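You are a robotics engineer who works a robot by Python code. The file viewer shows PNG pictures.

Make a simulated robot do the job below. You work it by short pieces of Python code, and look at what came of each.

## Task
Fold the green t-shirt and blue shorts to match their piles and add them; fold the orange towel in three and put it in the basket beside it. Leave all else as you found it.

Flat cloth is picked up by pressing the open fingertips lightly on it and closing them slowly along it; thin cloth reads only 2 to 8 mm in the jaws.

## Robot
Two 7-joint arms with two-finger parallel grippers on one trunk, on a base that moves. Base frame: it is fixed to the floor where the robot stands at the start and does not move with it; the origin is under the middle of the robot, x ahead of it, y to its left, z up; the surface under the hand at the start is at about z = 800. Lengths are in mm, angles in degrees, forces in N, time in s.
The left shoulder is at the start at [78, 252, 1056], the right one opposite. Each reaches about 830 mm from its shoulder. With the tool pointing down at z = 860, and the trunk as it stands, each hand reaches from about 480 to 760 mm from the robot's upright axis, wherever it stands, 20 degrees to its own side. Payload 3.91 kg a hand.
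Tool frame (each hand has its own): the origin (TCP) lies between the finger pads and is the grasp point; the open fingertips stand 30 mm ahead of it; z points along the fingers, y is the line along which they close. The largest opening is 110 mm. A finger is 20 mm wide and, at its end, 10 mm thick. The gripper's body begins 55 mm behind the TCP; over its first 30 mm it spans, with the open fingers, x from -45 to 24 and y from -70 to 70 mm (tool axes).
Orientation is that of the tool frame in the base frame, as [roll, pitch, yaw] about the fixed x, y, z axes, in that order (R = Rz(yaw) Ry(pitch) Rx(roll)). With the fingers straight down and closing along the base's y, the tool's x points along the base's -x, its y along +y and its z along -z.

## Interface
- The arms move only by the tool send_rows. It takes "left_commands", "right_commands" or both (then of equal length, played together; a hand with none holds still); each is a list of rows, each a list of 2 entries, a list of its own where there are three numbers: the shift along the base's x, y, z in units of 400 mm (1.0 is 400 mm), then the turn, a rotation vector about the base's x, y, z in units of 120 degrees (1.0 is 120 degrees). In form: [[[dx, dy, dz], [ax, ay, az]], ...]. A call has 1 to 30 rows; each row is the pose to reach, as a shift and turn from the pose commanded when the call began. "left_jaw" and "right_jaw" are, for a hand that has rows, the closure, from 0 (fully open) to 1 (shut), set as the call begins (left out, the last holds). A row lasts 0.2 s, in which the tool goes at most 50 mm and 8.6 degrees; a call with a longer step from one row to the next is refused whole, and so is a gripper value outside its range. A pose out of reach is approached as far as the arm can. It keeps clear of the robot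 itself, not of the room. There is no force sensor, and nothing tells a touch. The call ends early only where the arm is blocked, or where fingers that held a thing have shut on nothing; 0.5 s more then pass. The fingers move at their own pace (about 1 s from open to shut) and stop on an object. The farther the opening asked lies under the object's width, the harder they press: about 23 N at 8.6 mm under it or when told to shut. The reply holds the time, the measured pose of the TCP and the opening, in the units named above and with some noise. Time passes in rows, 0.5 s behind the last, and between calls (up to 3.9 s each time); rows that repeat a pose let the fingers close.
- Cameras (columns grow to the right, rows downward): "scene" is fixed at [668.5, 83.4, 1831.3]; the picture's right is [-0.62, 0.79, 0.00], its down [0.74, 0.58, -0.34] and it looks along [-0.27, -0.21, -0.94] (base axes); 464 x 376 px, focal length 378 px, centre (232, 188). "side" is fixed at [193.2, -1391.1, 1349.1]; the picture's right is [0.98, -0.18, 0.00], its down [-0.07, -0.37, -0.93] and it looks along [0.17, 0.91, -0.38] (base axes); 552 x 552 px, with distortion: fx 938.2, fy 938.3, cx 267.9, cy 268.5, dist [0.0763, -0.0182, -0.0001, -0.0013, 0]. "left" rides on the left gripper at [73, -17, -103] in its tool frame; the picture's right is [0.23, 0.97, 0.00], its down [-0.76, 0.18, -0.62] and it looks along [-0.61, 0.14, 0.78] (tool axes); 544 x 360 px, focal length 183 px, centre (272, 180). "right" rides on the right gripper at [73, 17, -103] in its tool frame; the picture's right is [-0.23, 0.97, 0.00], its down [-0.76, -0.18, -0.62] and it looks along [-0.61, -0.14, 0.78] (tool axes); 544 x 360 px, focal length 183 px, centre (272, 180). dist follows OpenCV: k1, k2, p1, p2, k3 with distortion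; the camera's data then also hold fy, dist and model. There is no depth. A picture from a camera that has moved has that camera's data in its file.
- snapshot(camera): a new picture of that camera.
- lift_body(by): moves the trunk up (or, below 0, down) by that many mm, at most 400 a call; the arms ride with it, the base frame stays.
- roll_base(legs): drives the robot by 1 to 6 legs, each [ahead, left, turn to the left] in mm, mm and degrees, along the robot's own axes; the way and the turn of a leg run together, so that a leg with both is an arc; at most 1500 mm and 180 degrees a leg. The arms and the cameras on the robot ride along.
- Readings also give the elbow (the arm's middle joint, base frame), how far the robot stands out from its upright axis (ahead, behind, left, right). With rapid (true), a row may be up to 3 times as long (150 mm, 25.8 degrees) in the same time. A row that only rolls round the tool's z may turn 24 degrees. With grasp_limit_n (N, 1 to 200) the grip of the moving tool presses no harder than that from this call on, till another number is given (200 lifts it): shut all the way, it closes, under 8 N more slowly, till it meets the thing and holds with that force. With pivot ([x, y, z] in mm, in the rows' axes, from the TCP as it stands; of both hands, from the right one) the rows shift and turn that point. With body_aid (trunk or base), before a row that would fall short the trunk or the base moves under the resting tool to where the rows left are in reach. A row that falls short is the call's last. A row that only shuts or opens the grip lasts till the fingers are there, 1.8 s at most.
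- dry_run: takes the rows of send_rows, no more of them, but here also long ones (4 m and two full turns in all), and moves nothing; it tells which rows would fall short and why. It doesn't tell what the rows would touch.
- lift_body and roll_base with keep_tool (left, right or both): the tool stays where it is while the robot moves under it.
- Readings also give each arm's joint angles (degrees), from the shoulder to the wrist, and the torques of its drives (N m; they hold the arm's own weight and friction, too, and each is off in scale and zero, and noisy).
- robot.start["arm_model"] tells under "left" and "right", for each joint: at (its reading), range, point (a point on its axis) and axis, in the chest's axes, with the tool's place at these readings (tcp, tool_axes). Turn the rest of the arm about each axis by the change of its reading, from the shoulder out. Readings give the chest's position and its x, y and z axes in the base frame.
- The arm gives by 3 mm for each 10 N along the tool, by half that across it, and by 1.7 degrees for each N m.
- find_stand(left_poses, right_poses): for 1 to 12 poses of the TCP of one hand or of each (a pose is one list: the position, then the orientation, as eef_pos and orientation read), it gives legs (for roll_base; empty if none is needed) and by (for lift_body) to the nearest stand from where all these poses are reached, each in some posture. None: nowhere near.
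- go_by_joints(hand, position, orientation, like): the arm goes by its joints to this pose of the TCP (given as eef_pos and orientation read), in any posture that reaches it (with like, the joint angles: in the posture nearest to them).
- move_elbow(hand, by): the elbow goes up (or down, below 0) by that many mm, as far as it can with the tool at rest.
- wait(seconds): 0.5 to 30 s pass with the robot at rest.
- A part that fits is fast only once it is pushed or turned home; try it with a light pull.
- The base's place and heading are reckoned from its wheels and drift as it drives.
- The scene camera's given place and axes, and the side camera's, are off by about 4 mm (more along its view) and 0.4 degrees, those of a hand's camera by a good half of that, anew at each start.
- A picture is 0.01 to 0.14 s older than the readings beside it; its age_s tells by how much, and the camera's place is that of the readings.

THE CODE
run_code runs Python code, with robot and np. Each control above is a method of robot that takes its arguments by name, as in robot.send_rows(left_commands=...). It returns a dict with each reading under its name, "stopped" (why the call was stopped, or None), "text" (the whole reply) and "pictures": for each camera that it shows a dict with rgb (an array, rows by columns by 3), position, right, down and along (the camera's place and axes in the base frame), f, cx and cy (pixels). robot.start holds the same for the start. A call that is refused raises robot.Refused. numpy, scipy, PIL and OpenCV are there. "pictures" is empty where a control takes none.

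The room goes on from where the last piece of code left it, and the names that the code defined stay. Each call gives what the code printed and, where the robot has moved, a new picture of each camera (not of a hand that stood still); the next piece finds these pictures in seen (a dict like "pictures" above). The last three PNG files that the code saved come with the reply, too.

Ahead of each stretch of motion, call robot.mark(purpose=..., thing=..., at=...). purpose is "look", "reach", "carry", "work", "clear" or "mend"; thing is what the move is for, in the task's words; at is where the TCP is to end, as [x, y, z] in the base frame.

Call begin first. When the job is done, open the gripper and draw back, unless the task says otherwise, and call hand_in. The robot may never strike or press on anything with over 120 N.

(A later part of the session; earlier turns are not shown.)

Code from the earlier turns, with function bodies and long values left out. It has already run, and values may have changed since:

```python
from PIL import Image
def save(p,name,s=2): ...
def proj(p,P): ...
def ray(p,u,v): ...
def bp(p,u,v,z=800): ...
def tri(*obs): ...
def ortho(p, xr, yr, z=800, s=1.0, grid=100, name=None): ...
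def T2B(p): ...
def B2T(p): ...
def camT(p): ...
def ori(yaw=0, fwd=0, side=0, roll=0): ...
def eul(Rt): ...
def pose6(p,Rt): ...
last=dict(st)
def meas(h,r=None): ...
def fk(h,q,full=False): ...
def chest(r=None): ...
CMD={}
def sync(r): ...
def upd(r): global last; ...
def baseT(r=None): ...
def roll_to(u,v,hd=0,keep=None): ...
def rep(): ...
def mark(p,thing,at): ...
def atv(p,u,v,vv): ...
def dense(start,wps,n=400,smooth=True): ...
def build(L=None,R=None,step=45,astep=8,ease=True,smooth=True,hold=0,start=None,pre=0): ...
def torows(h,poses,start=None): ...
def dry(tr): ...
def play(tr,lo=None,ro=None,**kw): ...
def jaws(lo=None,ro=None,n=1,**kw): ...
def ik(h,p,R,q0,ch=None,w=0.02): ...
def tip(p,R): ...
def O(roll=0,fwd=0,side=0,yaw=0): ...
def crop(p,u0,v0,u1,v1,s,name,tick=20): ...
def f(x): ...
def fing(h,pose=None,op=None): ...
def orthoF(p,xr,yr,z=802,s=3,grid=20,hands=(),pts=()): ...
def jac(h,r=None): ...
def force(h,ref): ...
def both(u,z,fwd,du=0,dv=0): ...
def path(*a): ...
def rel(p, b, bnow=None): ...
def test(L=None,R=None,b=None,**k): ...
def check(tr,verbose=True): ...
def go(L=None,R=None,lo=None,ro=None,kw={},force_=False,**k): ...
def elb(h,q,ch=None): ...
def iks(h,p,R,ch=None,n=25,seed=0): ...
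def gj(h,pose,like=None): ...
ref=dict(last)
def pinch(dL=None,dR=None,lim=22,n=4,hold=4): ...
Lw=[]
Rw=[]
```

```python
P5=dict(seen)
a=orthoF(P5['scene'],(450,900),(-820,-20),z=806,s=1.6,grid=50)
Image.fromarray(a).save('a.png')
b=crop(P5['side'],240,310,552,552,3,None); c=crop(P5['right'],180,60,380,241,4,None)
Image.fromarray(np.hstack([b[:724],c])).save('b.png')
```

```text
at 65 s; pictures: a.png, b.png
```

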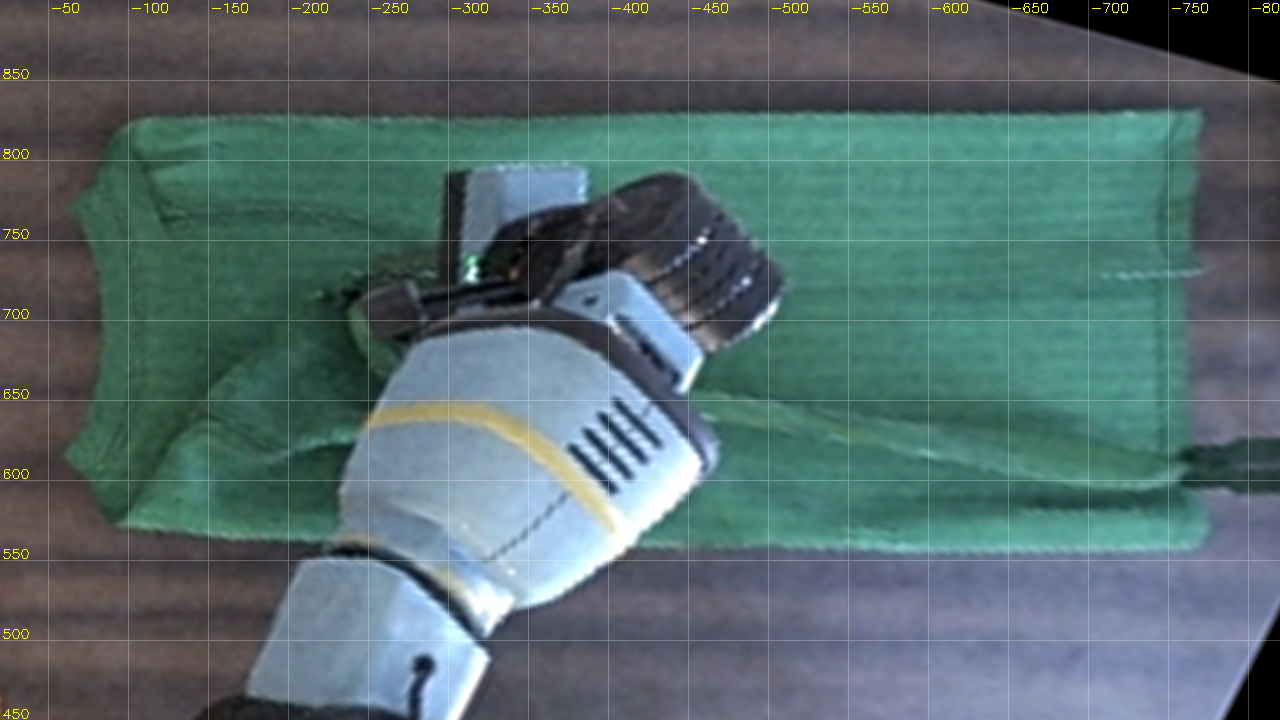

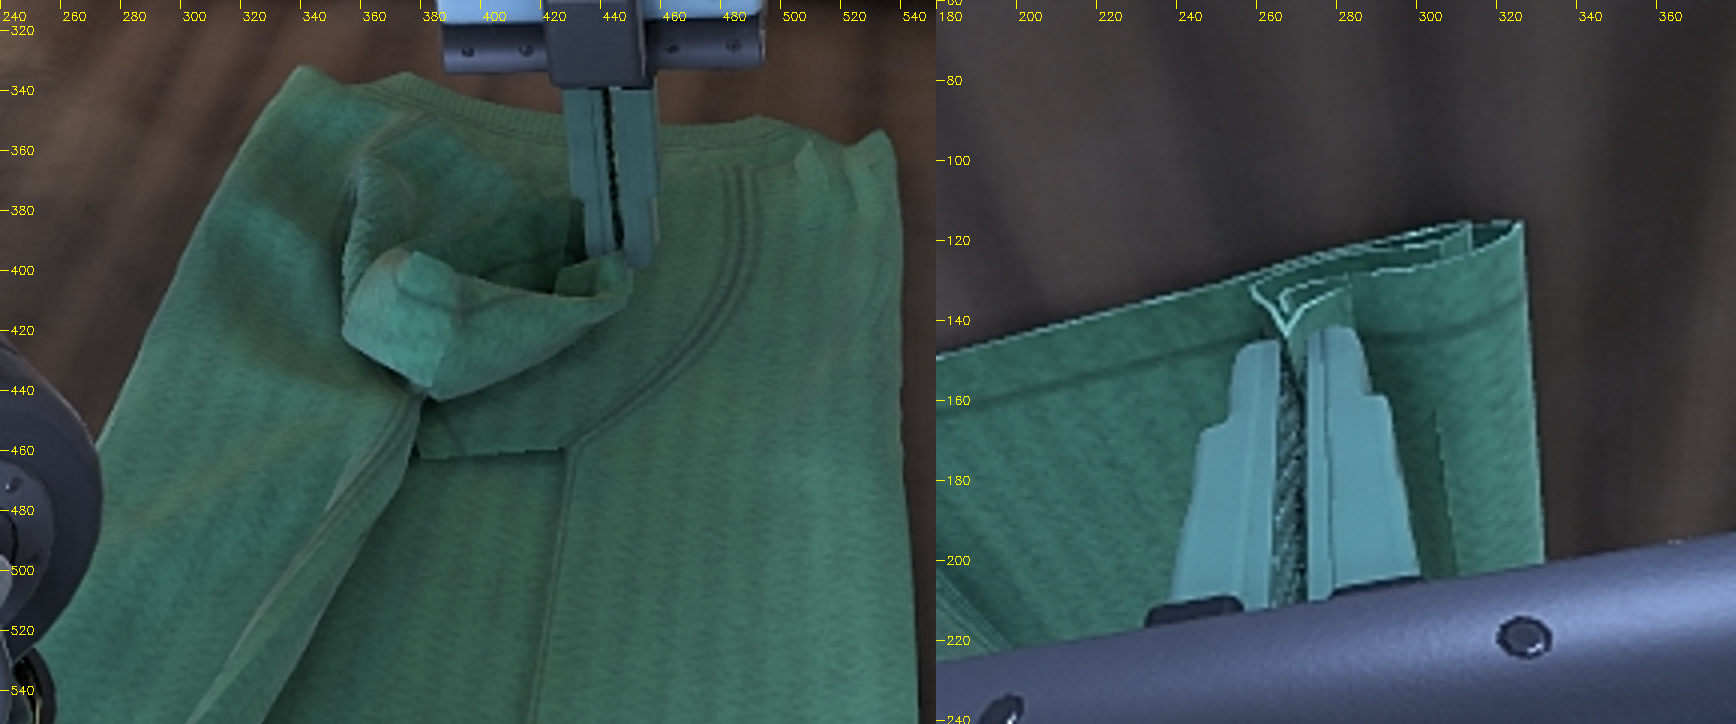

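```python
mark('clear','green t-shirt',[720,-300,990])
jaws(30,30)
go([tip([765,-252,835],O(-90,12)),tip([775,-252,880],O(-90,14)),tip([740,-300,990],O(-90,12))],[tip([635,-747,832],O(90)),tip([640,-747,880],O(90)),tip([600,-760,970],O(90))],step=35,lo=45,ro=45);
```

```text
left at [ 718.3 -252.1  854.7] err [-0.7 -0.1  0.1] ang 0.2 open 30.3
right at [ 604.5 -747.2  852.8] err [-0.2 -0.2 -0.1] ang 0.3 open 30.4
left at [ 733.  -300.3 1020.3] err [-0.7 -0.3  1. ] ang 0.3 open 45.2
right at [ 599.8 -760.3 1000.6] err [-0.2 -0.3  0.6] ang 0.3 open 44.5
at 68 s; pictures: scene, right, left, side
```

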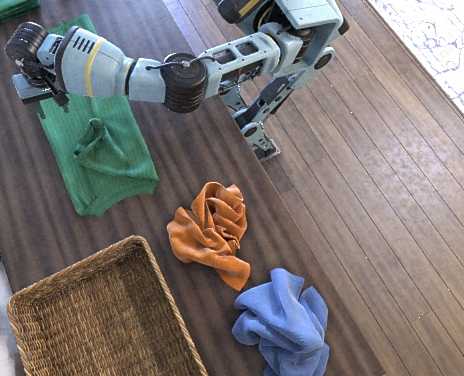

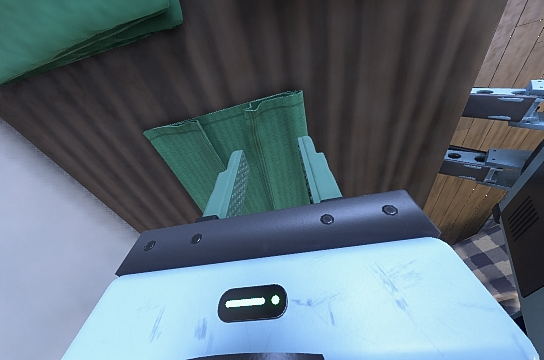

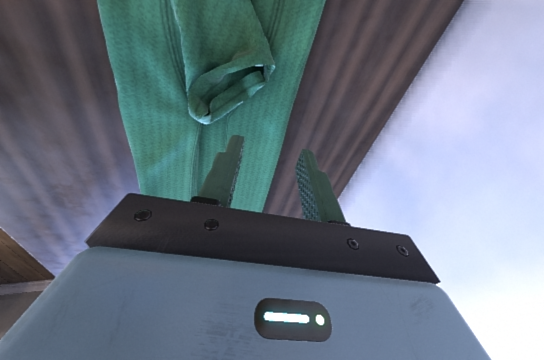

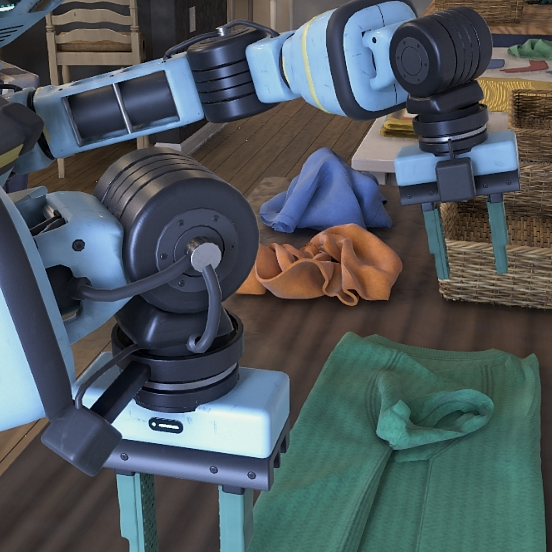

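```python
P6=dict(seen)
a=orthoF(P6['scene'],(500,880),(-450,-30),z=812,s=2,grid=50)
b=orthoF(P6['left'],(500,880),(-450,-30),z=815,s=2,grid=50)
Image.fromarray(np.hstack([a,b])).save('a.png')
b=crop(P6['side'],340,340,520,490,4,None); c=crop(P6['left'],150,0,330,150,4,None)
Image.fromarray(np.hstack([b,c])).save('b.png')
T6={k:camT(v) for k,v in P6.items()}
print(tri((T6['side'],401,401),(T6['left'],199,110)),tri((T6['side'],492,405),(T6['left'],274,66)))
```

```text
(array([ 676.7, -327.3,  853.8]), [4.79277134335494, 4.792771343355142]) (array([ 771.4, -260.7,  823.7]), [2.0004778345463623, 2.000477834546399])
at 68 s; pictures: a.png, b.png
```

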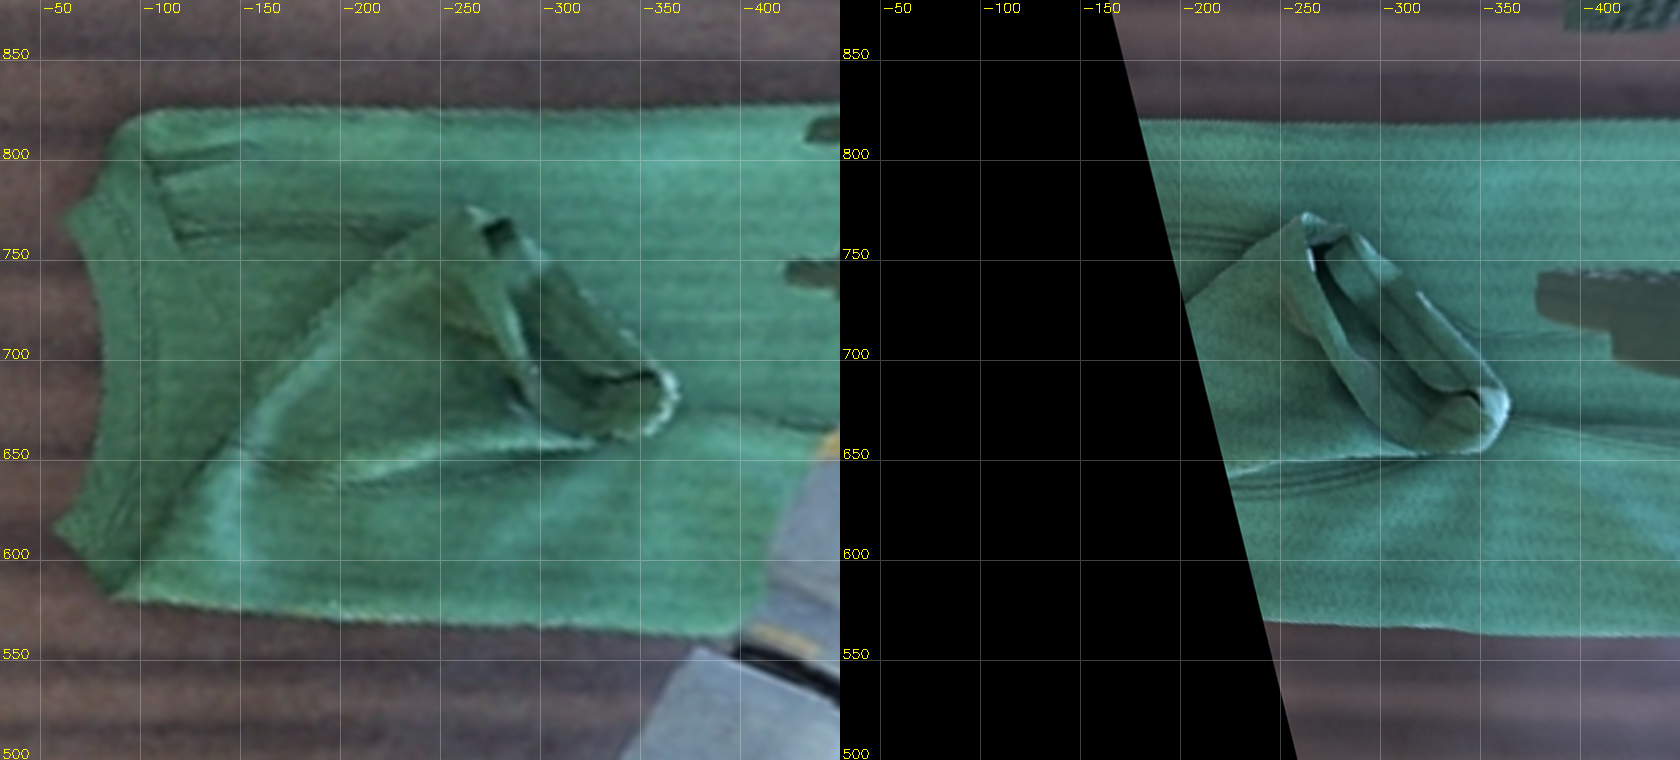

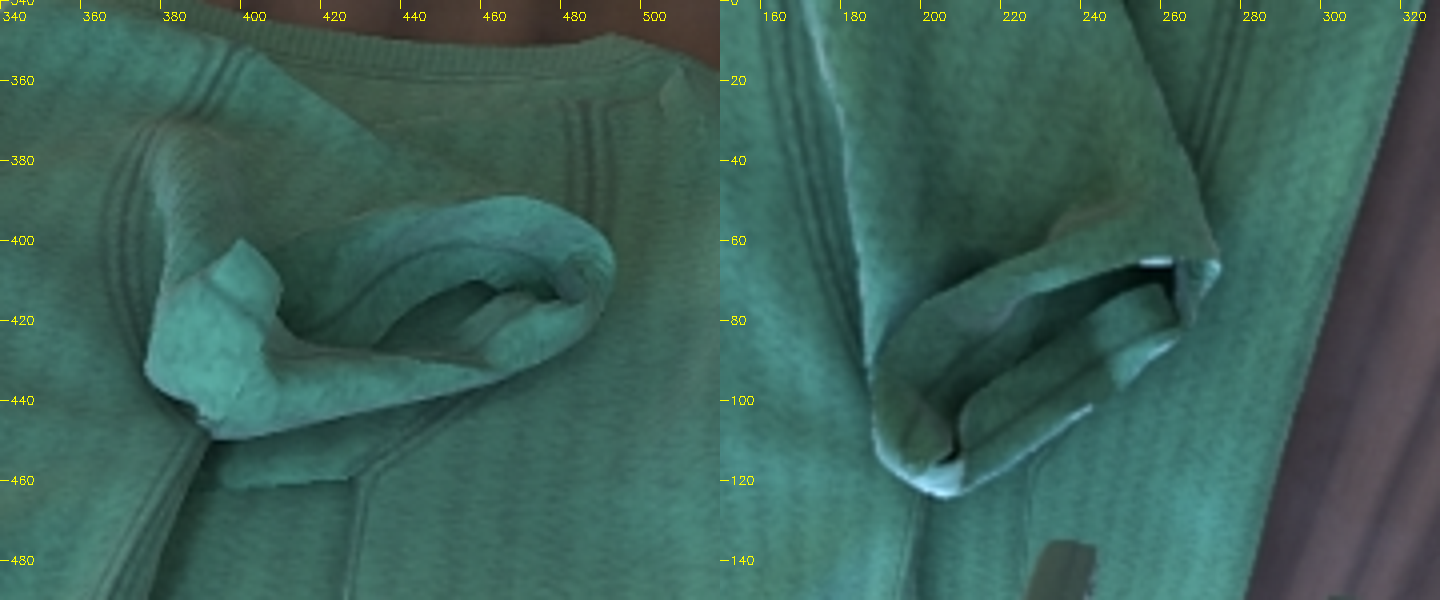

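```python
def epi(pa,u,v,pb,zs):
    return [(z,bp(pa,u,v,z).round(),proj(pb,bp(pa,u,v,z)).round(1)) for z in zs]
for x in epi(T6['side'],400,400,T6['left'],(830,840,850,860)):print(x,proj(T6['scene'],x[1]))
for x in epi(T6['side'],394,449,T6['left'],(805,812,820,830)):print(x,proj(T6['scene'],x[1]))
crop(P6['scene'],60,100,140,180,9,'a.png',10);
```

```text
(830, array([ 677., -285.,  830.]), array([203.9,  71.7])) [101.6 136.6]
(840, array([ 678., -302.,  840.]), array([204.6,  88.1])) [ 98.2 130.6]
(850, array([ 680., -320.,  850.]), array([205.3, 104. ])) [ 94.2 124.4]
(860, array([ 681., -337.,  860.]), array([206. , 119.4])) [ 90.7 118.2]
(805, array([ 679., -343.,  805.]), array([206.3, 109. ])) [ 97.  125.6]
(812, array([ 680., -354.,  812.]), array([206.6, 117.3])) [ 94.6 121.8]
(820, array([ 681., -366.,  820.]), array([207. , 126.7])) [ 92.  117.5]
(830, array([ 682., -382.,  830.]), array([207.5, 138.2])) [ 88.7 111.8]
at 68 s; pictures: a.png
```

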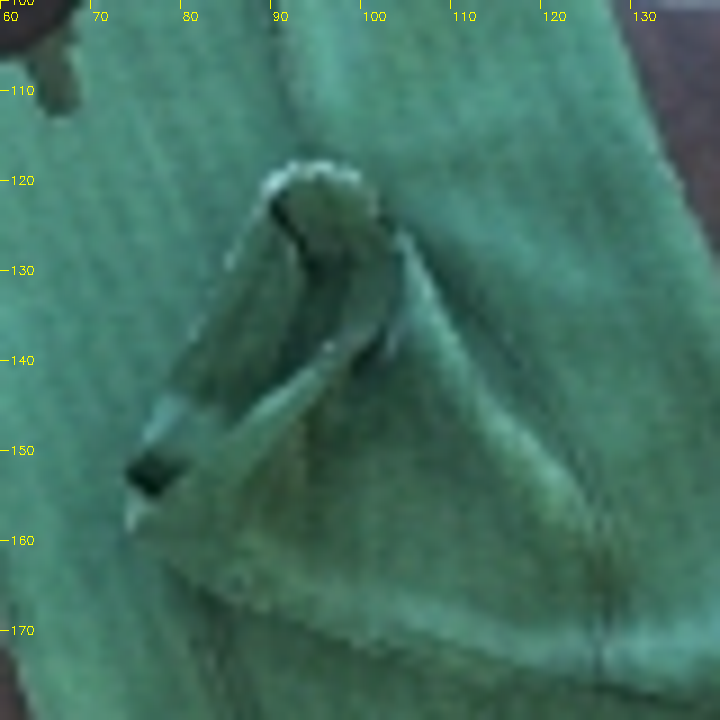

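```python
mark('mend','green t-shirt',[683,-343,866])
go([tip([686,-340,900],O(-90,0)),tip([683,-343,836],O(-90,0))],lo=50)
jaws(0,None)
```

```text
left at [ 682.2 -342.9  865.7] err [-0.8  0.1 -0.3] ang 0.1 open 50.2
left at [ 682.3 -342.8  865.8] err [-0.7  0.2 -0.2] ang 0.1 open 2.7
at 71 s; pictures: scene, left, side
```

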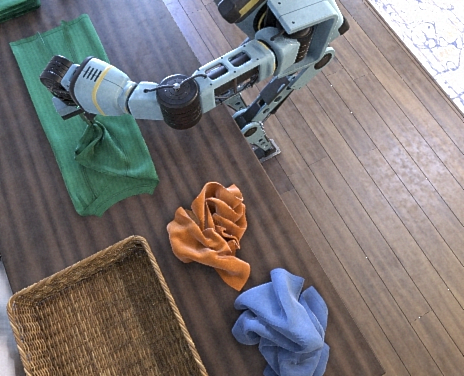

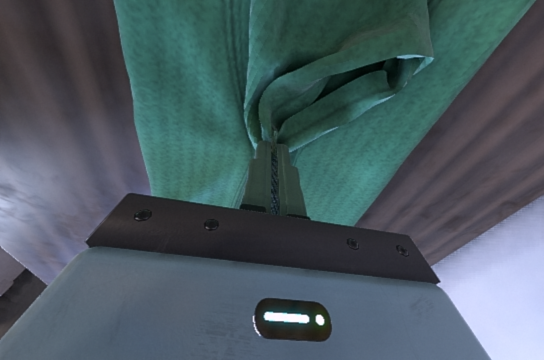

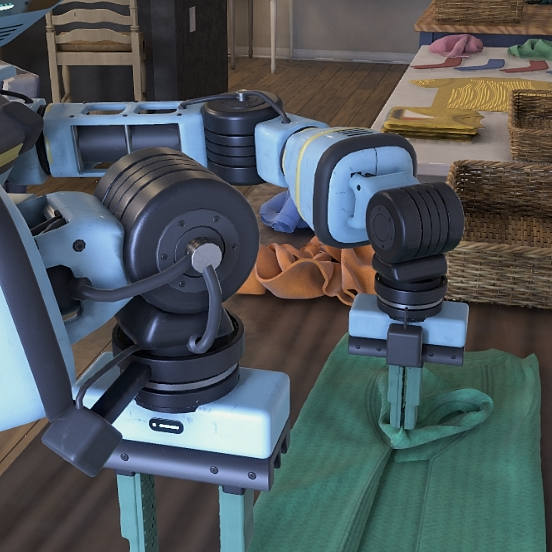

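```python
go([tip([700,-362,836],O(-90,-5,15)),tip([718,-374,826],O(-90,-8,28))],step=12,astep=6)
```

```text
7 rows left hand would fall short: row 5, 6, 7 (row 5: the arm is stretched; short by 13.0 mm and 5.0 degrees; no clear posture reaches the last pose from here; it does with the base 100.0 mm ahead and 0.0 to the left; it does with the tool turned by [-11.0, -24.0, -14.0] degrees about the base axes; with body_aid the robot looks for a place from which the rows are in reach)
Traceback (most recent call last):
  File "code37", line 2, in <module>
    go([tip([700,-362,836],O(-90,-5,15)),tip([718,-374,826],O(-90,-8,28))],step=12,astep=6)
    ~~^^^^^^^^^^^^^^^^^^^^^^^^^^^^^^^^^^^^^^^^^^^^^^^^^^^^^^^^^^^^^^^^^^^^^^^^^^^^^^^^^^^^^
  File "code25", line 10, in go
    if not check(tr) and not force_: raise RuntimeError('not in reach; nothing moved')
                                     ^^^^^^^^^^^^^^^^^^^^^^^^^^^^^^^^^^^^^^^^^^^^^^^^^
RuntimeError: not in reach; nothing moved
at 71 s; pictures: scene, side
```

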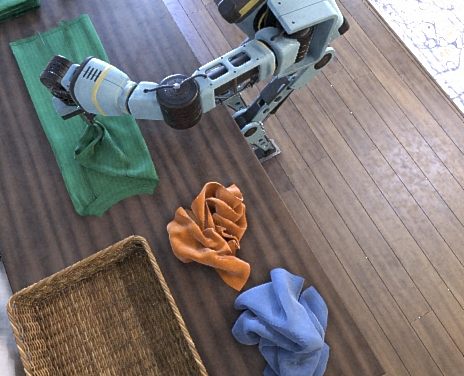

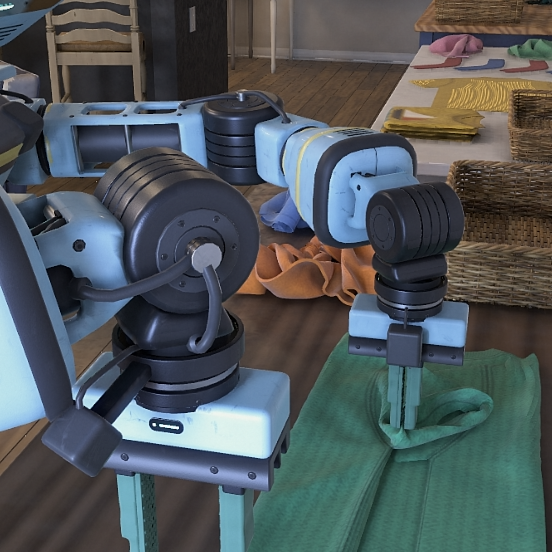

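```python
go([tip([700,-362,836],O(-90,2,10)),tip([720,-376,826],O(-90,4,18))],step=12,astep=6);
```

```text
left at [ 717.2 -384.7  854.5] err [-0.7  0.5  0. ] ang 0.3 open 2.7
at 73 s; pictures: scene, left, side
```

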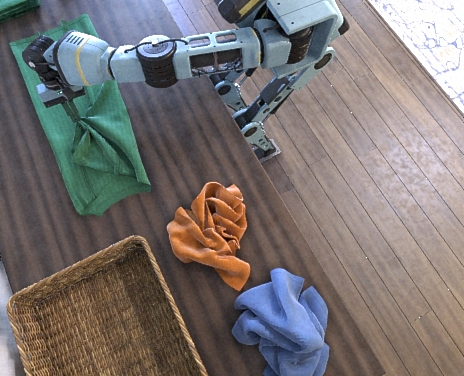

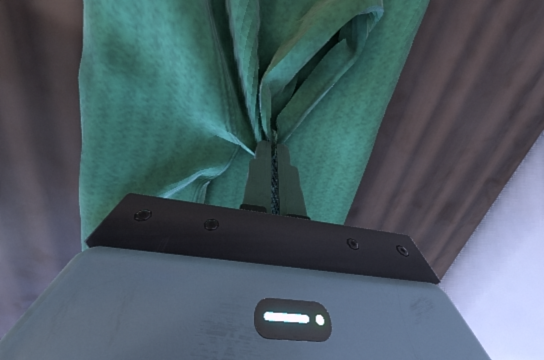

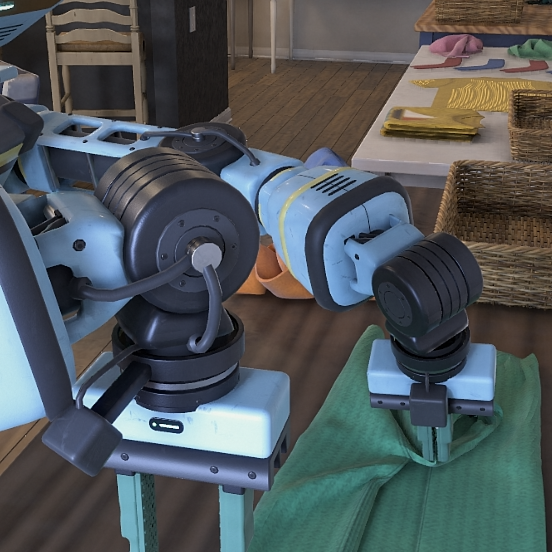

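```python
P7=dict(seen)
a=orthoF(P7['scene'],(480,880),(-820,-20),z=808,s=1.8,grid=50)
Image.fromarray(a).save('a.png')
b=crop(P7['side'],330,310,552,510,3,None); c=crop(P7['left'],140,0,420,200,3,None)
Image.fromarray(np.hstack([b,c])).save('b.png')
```

```text
at 73 s; pictures: a.png, b.png
```

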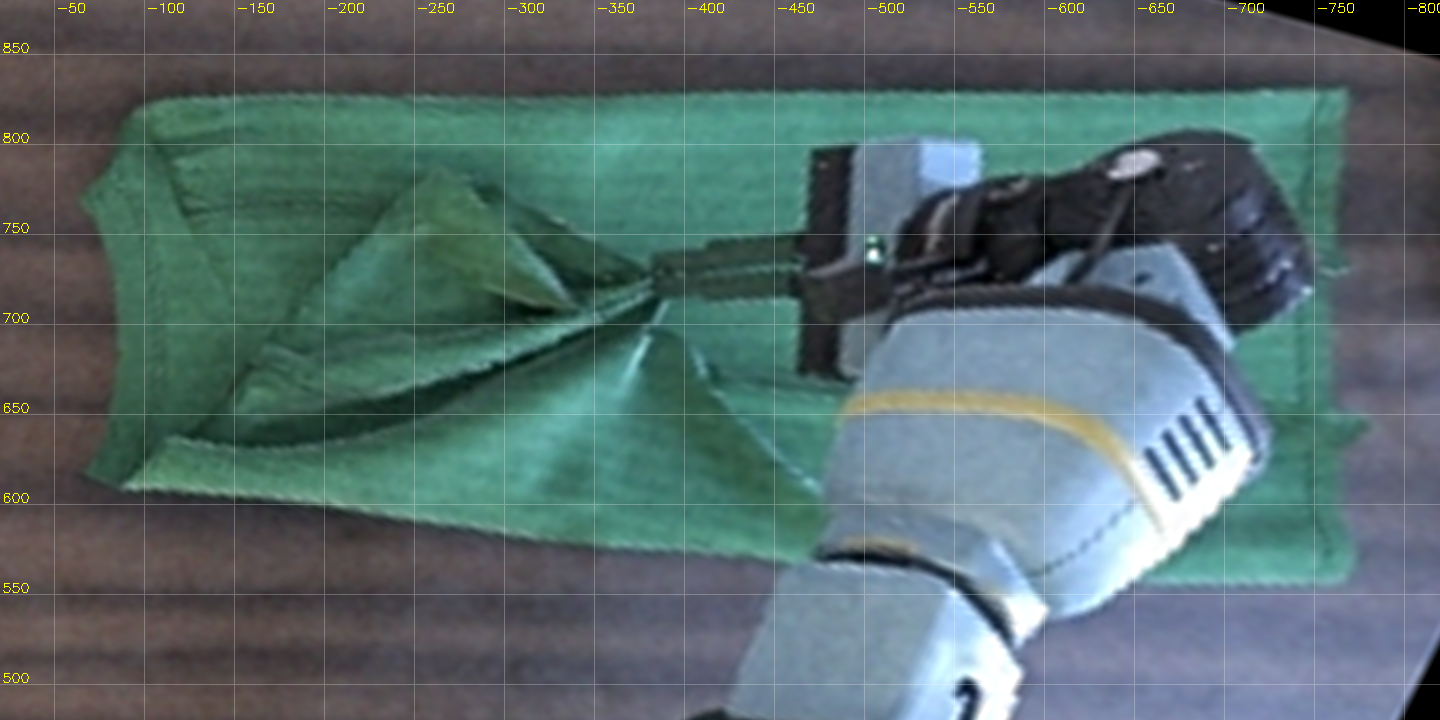

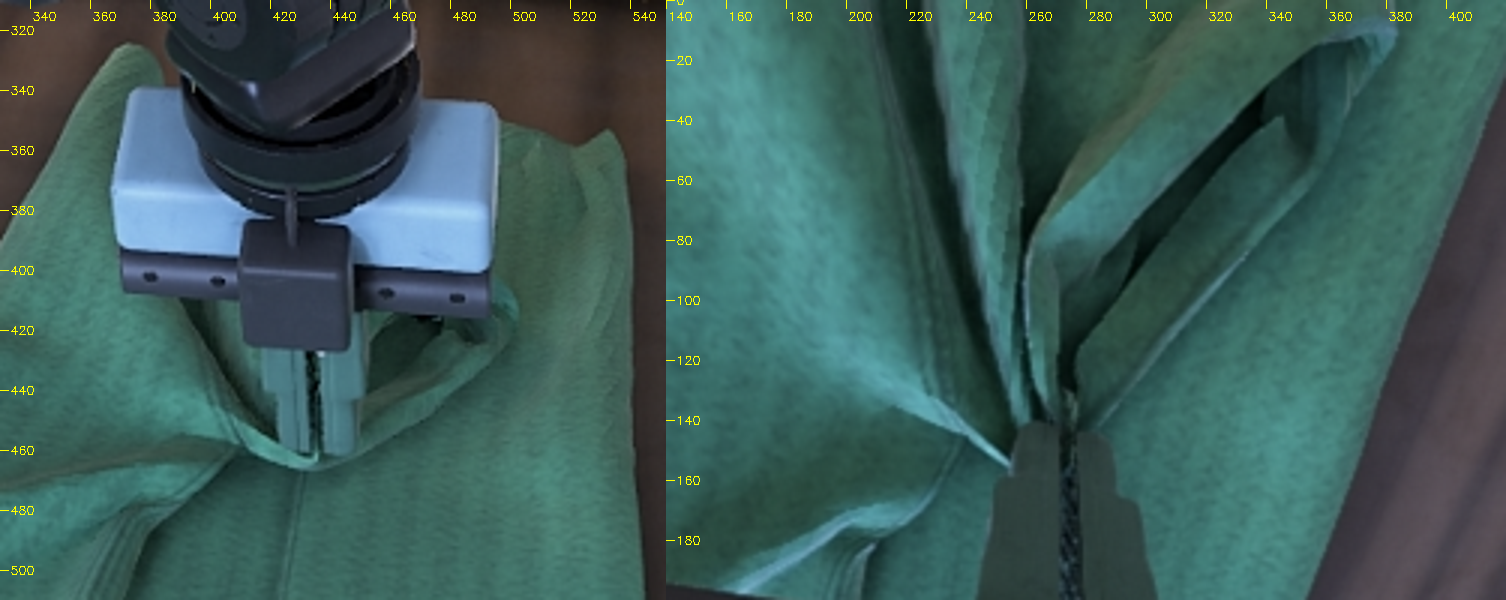

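```python
mark('mend','green t-shirt',[760,-262,930])
jaws(30,None)
go([tip([732,-388,835],O(-90,6,14)),tip([735,-380,880],O(-90,8,8)),tip([755,-290,915],O(-90,10,0))],lo=40,step=35);
P8=dict(seen)
```

```text
left at [ 717.1 -385.   854.3] err [-0.8  0.3 -0.2] ang 0.3 open 29.8
left at [ 749.1 -290.7  944.8] err [-0.7 -0.7  0.3] ang 0.4 open 39.8
at 76 s; pictures: scene, left, side
```

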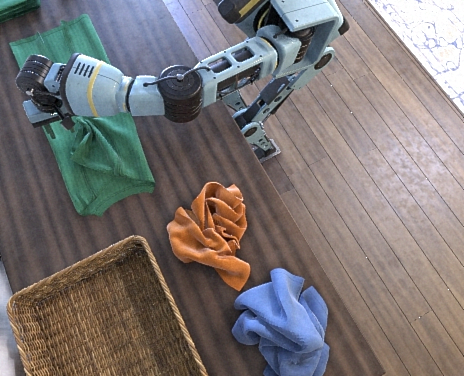

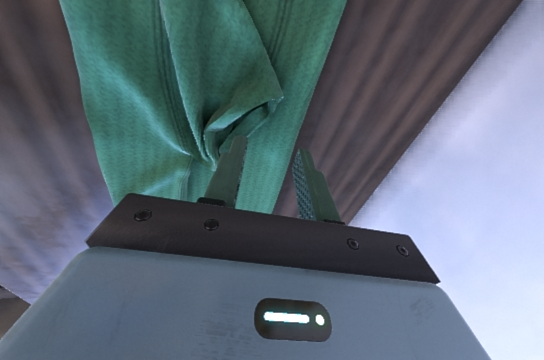

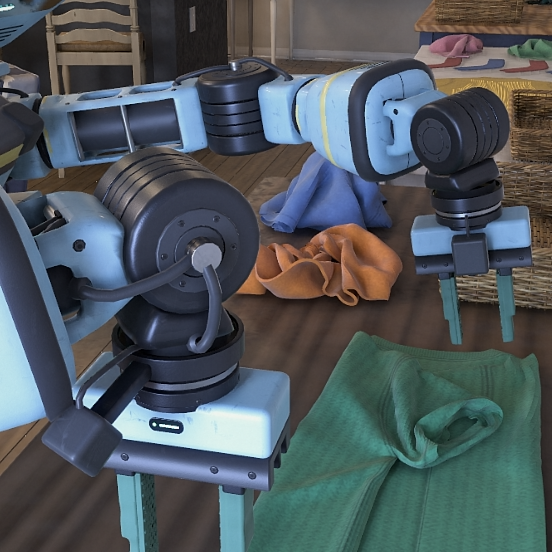

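```python
P8=dict(seen);T8={k:camT(v) for k,v in P8.items()}
b=crop(P8['side'],330,310,552,510,3,None); c=crop(P8['left'],100,0,400,200,3,None)
Image.fromarray(np.hstack([b,c])).save('b.png')
a=orthoF(P8['scene'],(520,880),(-450,-30),z=815,s=1.8,grid=50)
b=orthoF(P8['left'],(520,880),(-450,-30),z=815,s=1.8,grid=50)
Image.fromarray(np.hstack([a,b])).save('a.png')
```

```text
at 76 s; pictures: b.png, a.png
```

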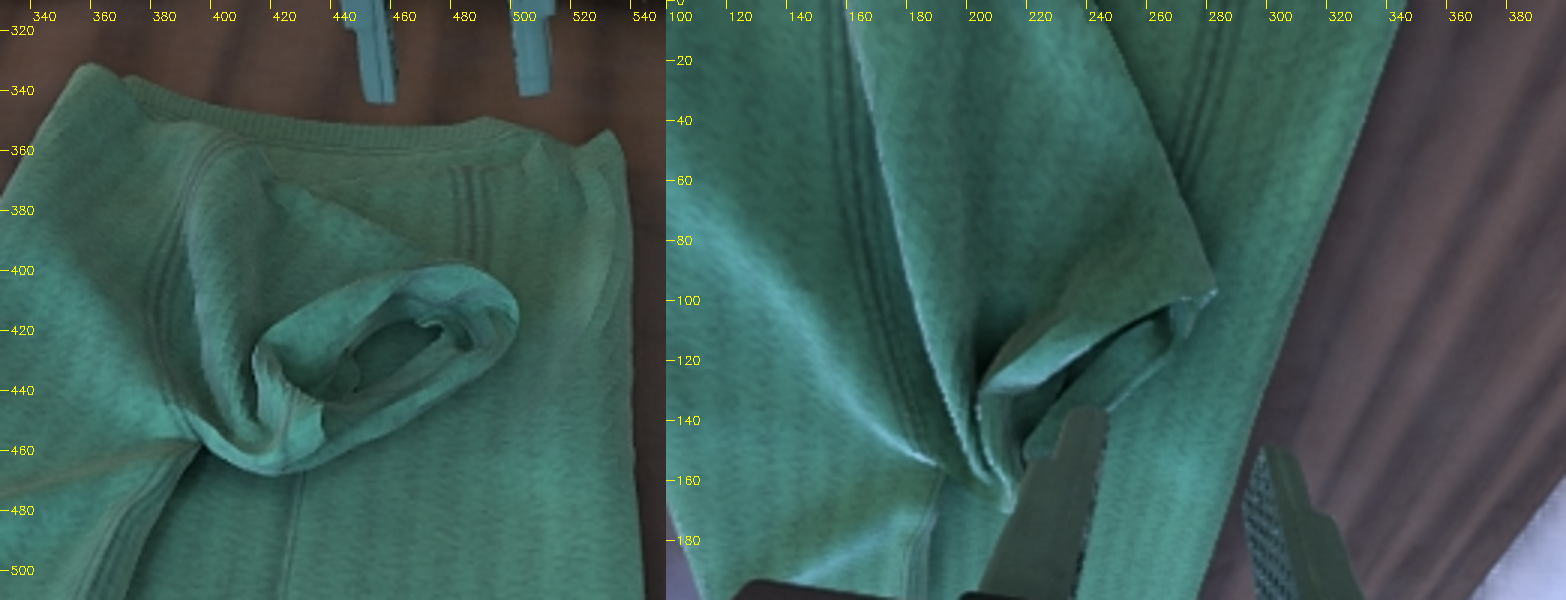

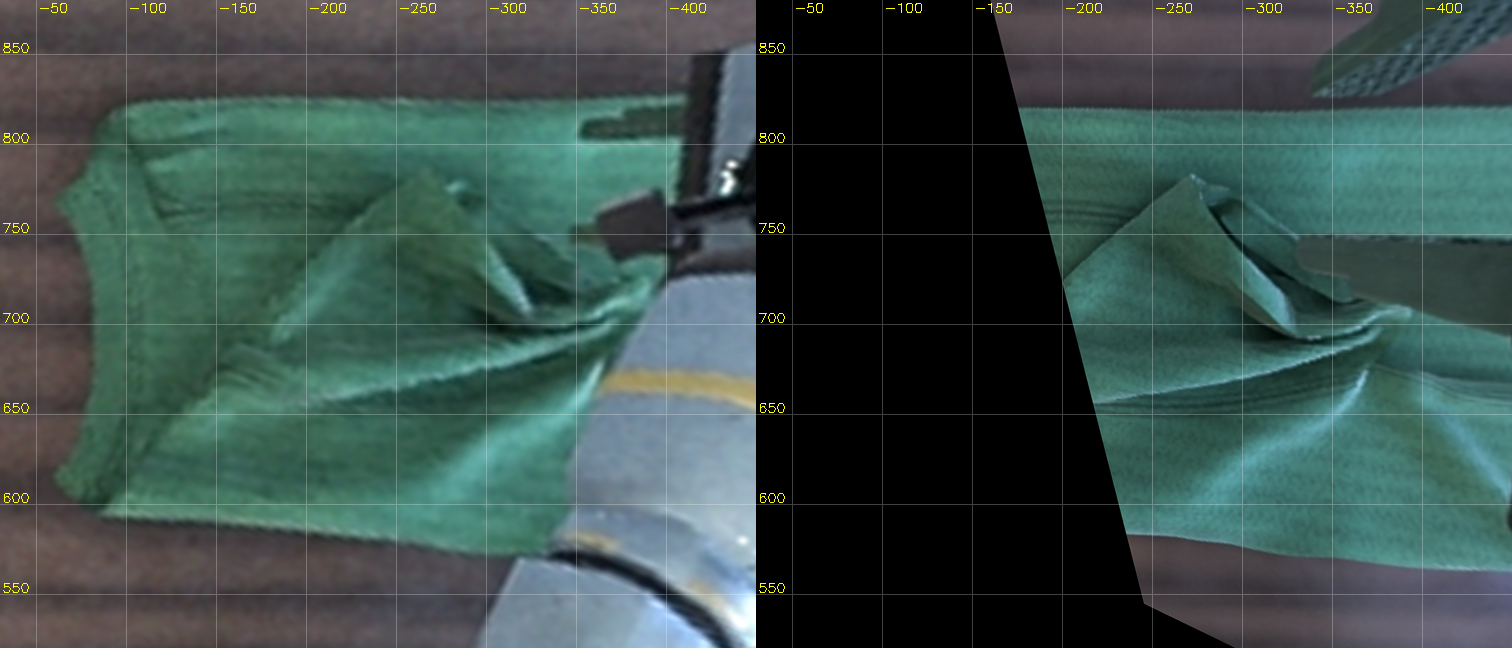

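```python
print(tri((T8['side'],502,413),(T8['left'],283,97)))
mark('mend','green t-shirt',[768,-268,842])
go([tip([768,-270,860],O(-90,6,0)),tip([768,-268,812],O(-90,4,0))],step=30)
jaws(0,None)
```

```text
(array([ 782.4, -270.5,  821.1]), [1.9210966731442058, 1.9210966731443488])
left at [ 765.2 -268.7  842.5] err [-0.7 -0.7  0.6] ang 0.3 open 39.8
left at [ 765.5 -267.6  842.6] err [-0.4  0.4  0.7] ang 0.3 open 2.9
at 78 s; pictures: scene, left, side
```

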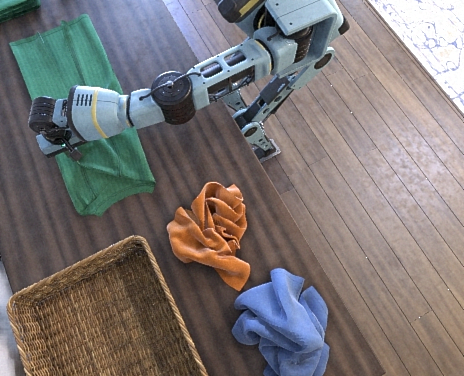

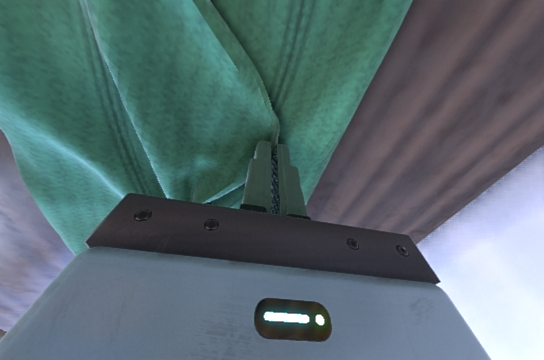

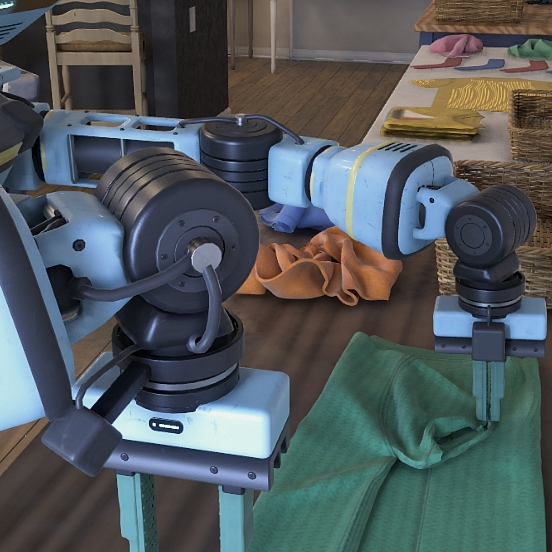

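```python
go([tip([745,-264,880],O(-90,4,0)),tip([660,-255,965],O(-90,2,0)),tip([555,-248,1000],O(-90,0,0)),tip([470,-246,982],O(-90,4,5))],step=26);
```

```text
left at [ 467.4 -248.9 1011.5] err [-0.6 -0.3 -0.3] ang 0.4 open 2.9
at 82 s; pictures: scene, left, side
```

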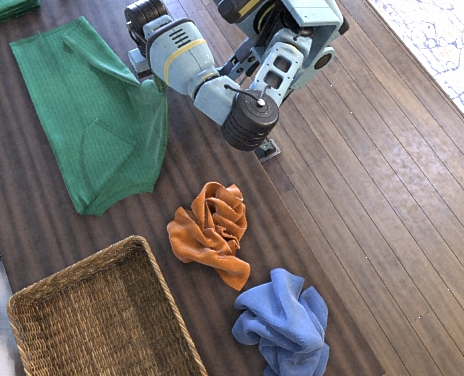

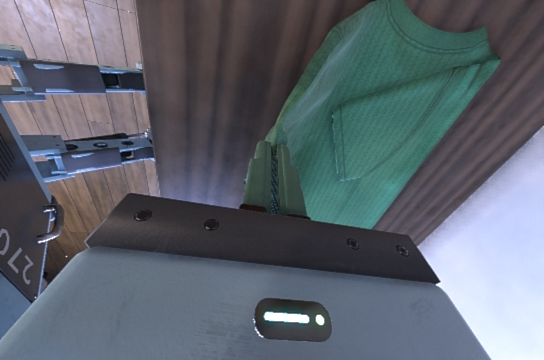

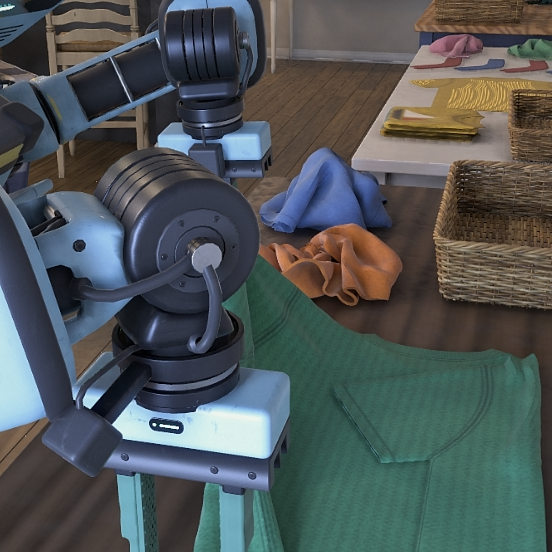

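```python
r=robot.snapshot(camera='right');P9=dict(seen);P9['right']=r['pictures']['right']
a=crop(P9['scene'],60,20,200,220,4,None); b=crop(P9['side'],180,230,380,430,4,None)
Image.fromarray(np.hstack([a,b])).save('a.png')
```

```text
at 82 s; pictures: a.png
```

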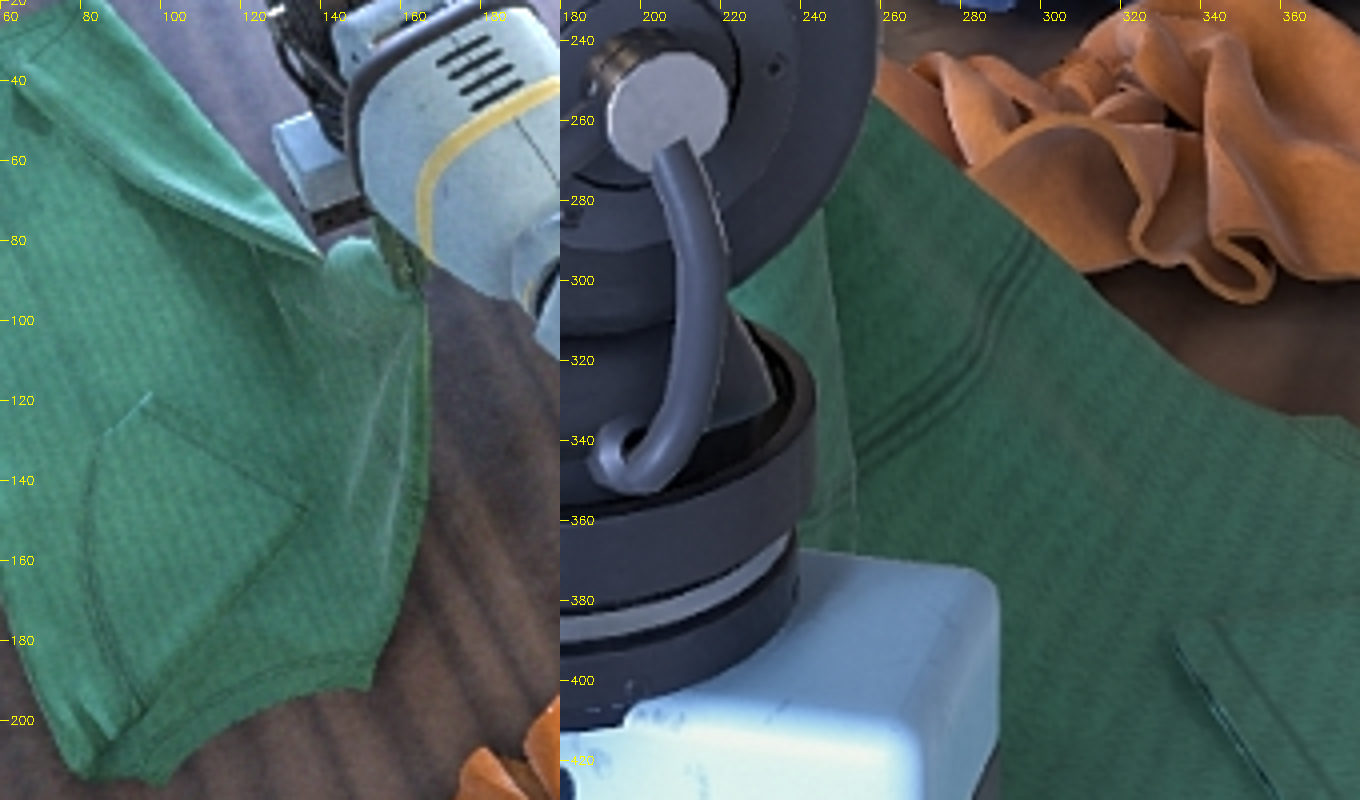

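```python
go([tip([555,-244,985],O(-90,0,0)),tip([645,-242,950],O(-90,0,0)),tip([700,-242,885],O(-90,0,0)),tip([722,-242,835],O(-90,0,0))],step=24);
```

```text
left at [ 721.7 -241.7  864.8] err [-0.3  0.3 -0.2] ang 0.2 open 2.9
at 86 s; pictures: scene, left, side
```

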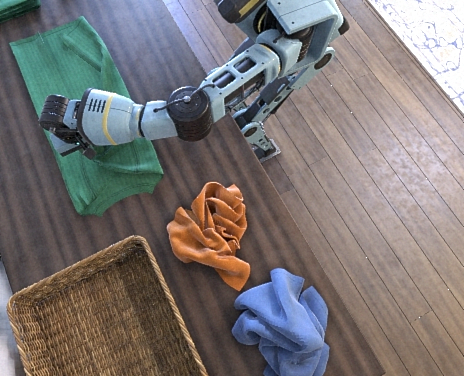

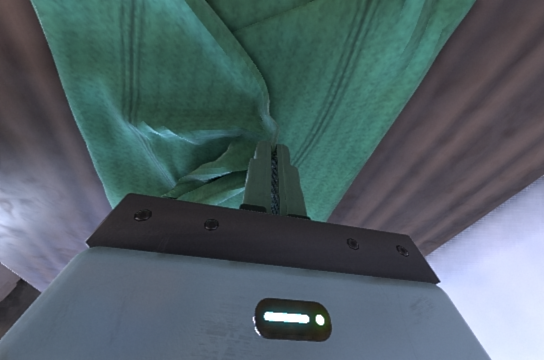

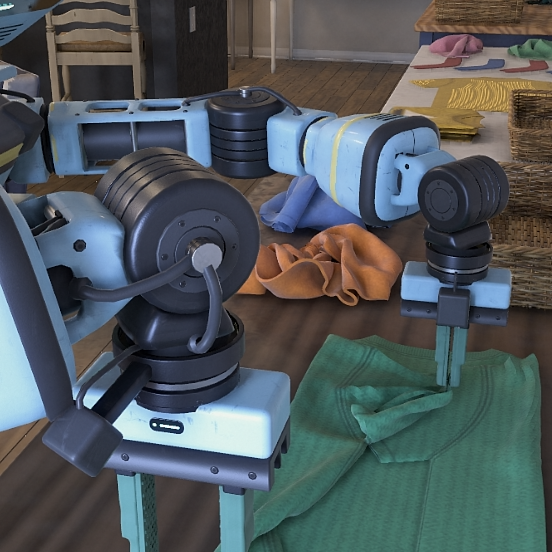

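```python
P9=dict(seen)
a=orthoF(P9['scene'],(500,880),(-500,-30),z=806,s=1.6,grid=50)
b=crop(P9['side'],290,310,552,512,3,None)
Image.fromarray(np.hstack([a[:606],b])).save('a.png')
```

```text
at 86 s; pictures: a.png
```

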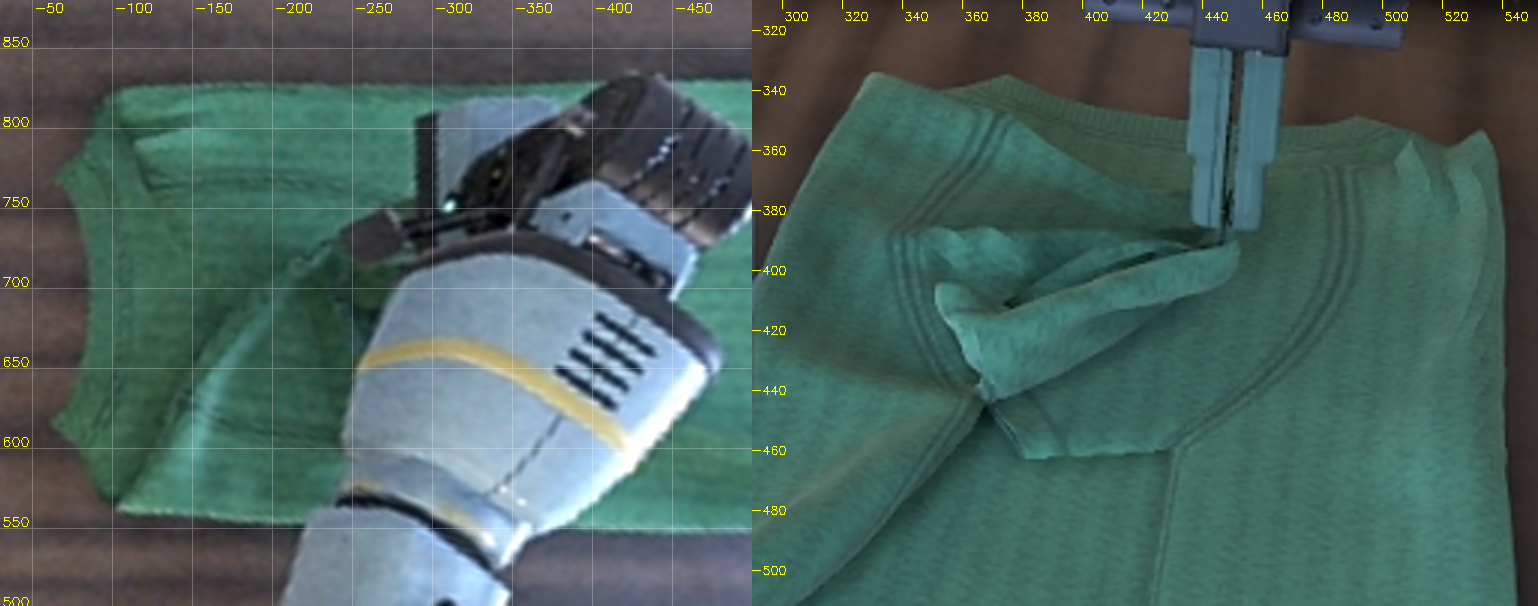

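```python
go([tip([726,-243,822],O(-90,0,0))],step=15)
jaws(34,None)
go([tip([730,-246,860],O(-90,2,0)),tip([700,-280,915],O(-90,0,0))],step=35);
```

```text
left at [ 726.  -243.3  851.4] err [-0.  -0.3 -0.6] ang 0.2 open 2.9
left at [ 725.6 -243.1  851.7] err [-0.4 -0.1 -0.3] ang 0.2 open 33.8
left at [ 700.  -279.8  945. ] err [-0.   0.2  0. ] ang 0.1 open 33.8
at 89 s; pictures: scene, left, side
```

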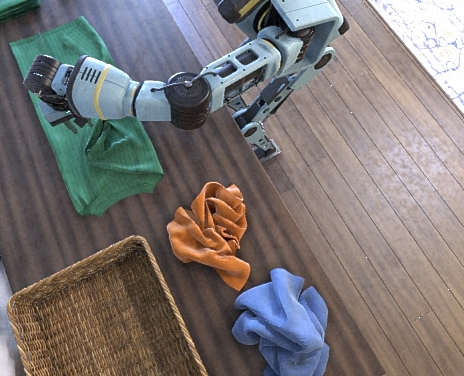

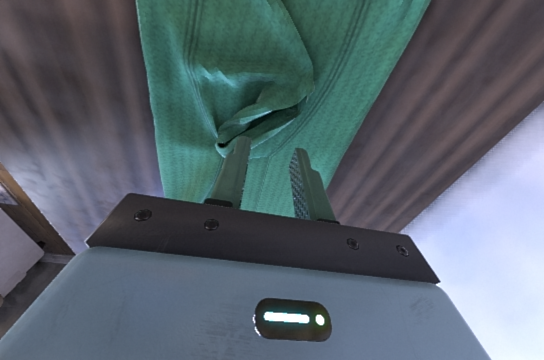

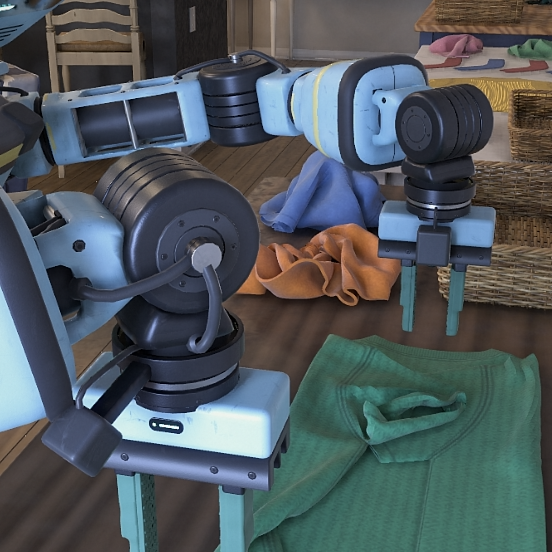

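```python
P9=dict(seen);T9={k:camT(v) for k,v in P9.items()}
b=crop(P9['side'],310,310,532,510,3,None); c=crop(P9['left'],100,0,400,200,3,None)
Image.fromarray(np.hstack([b,c])).save('b.png')
```

```text
at 89 s; pictures: b.png
```

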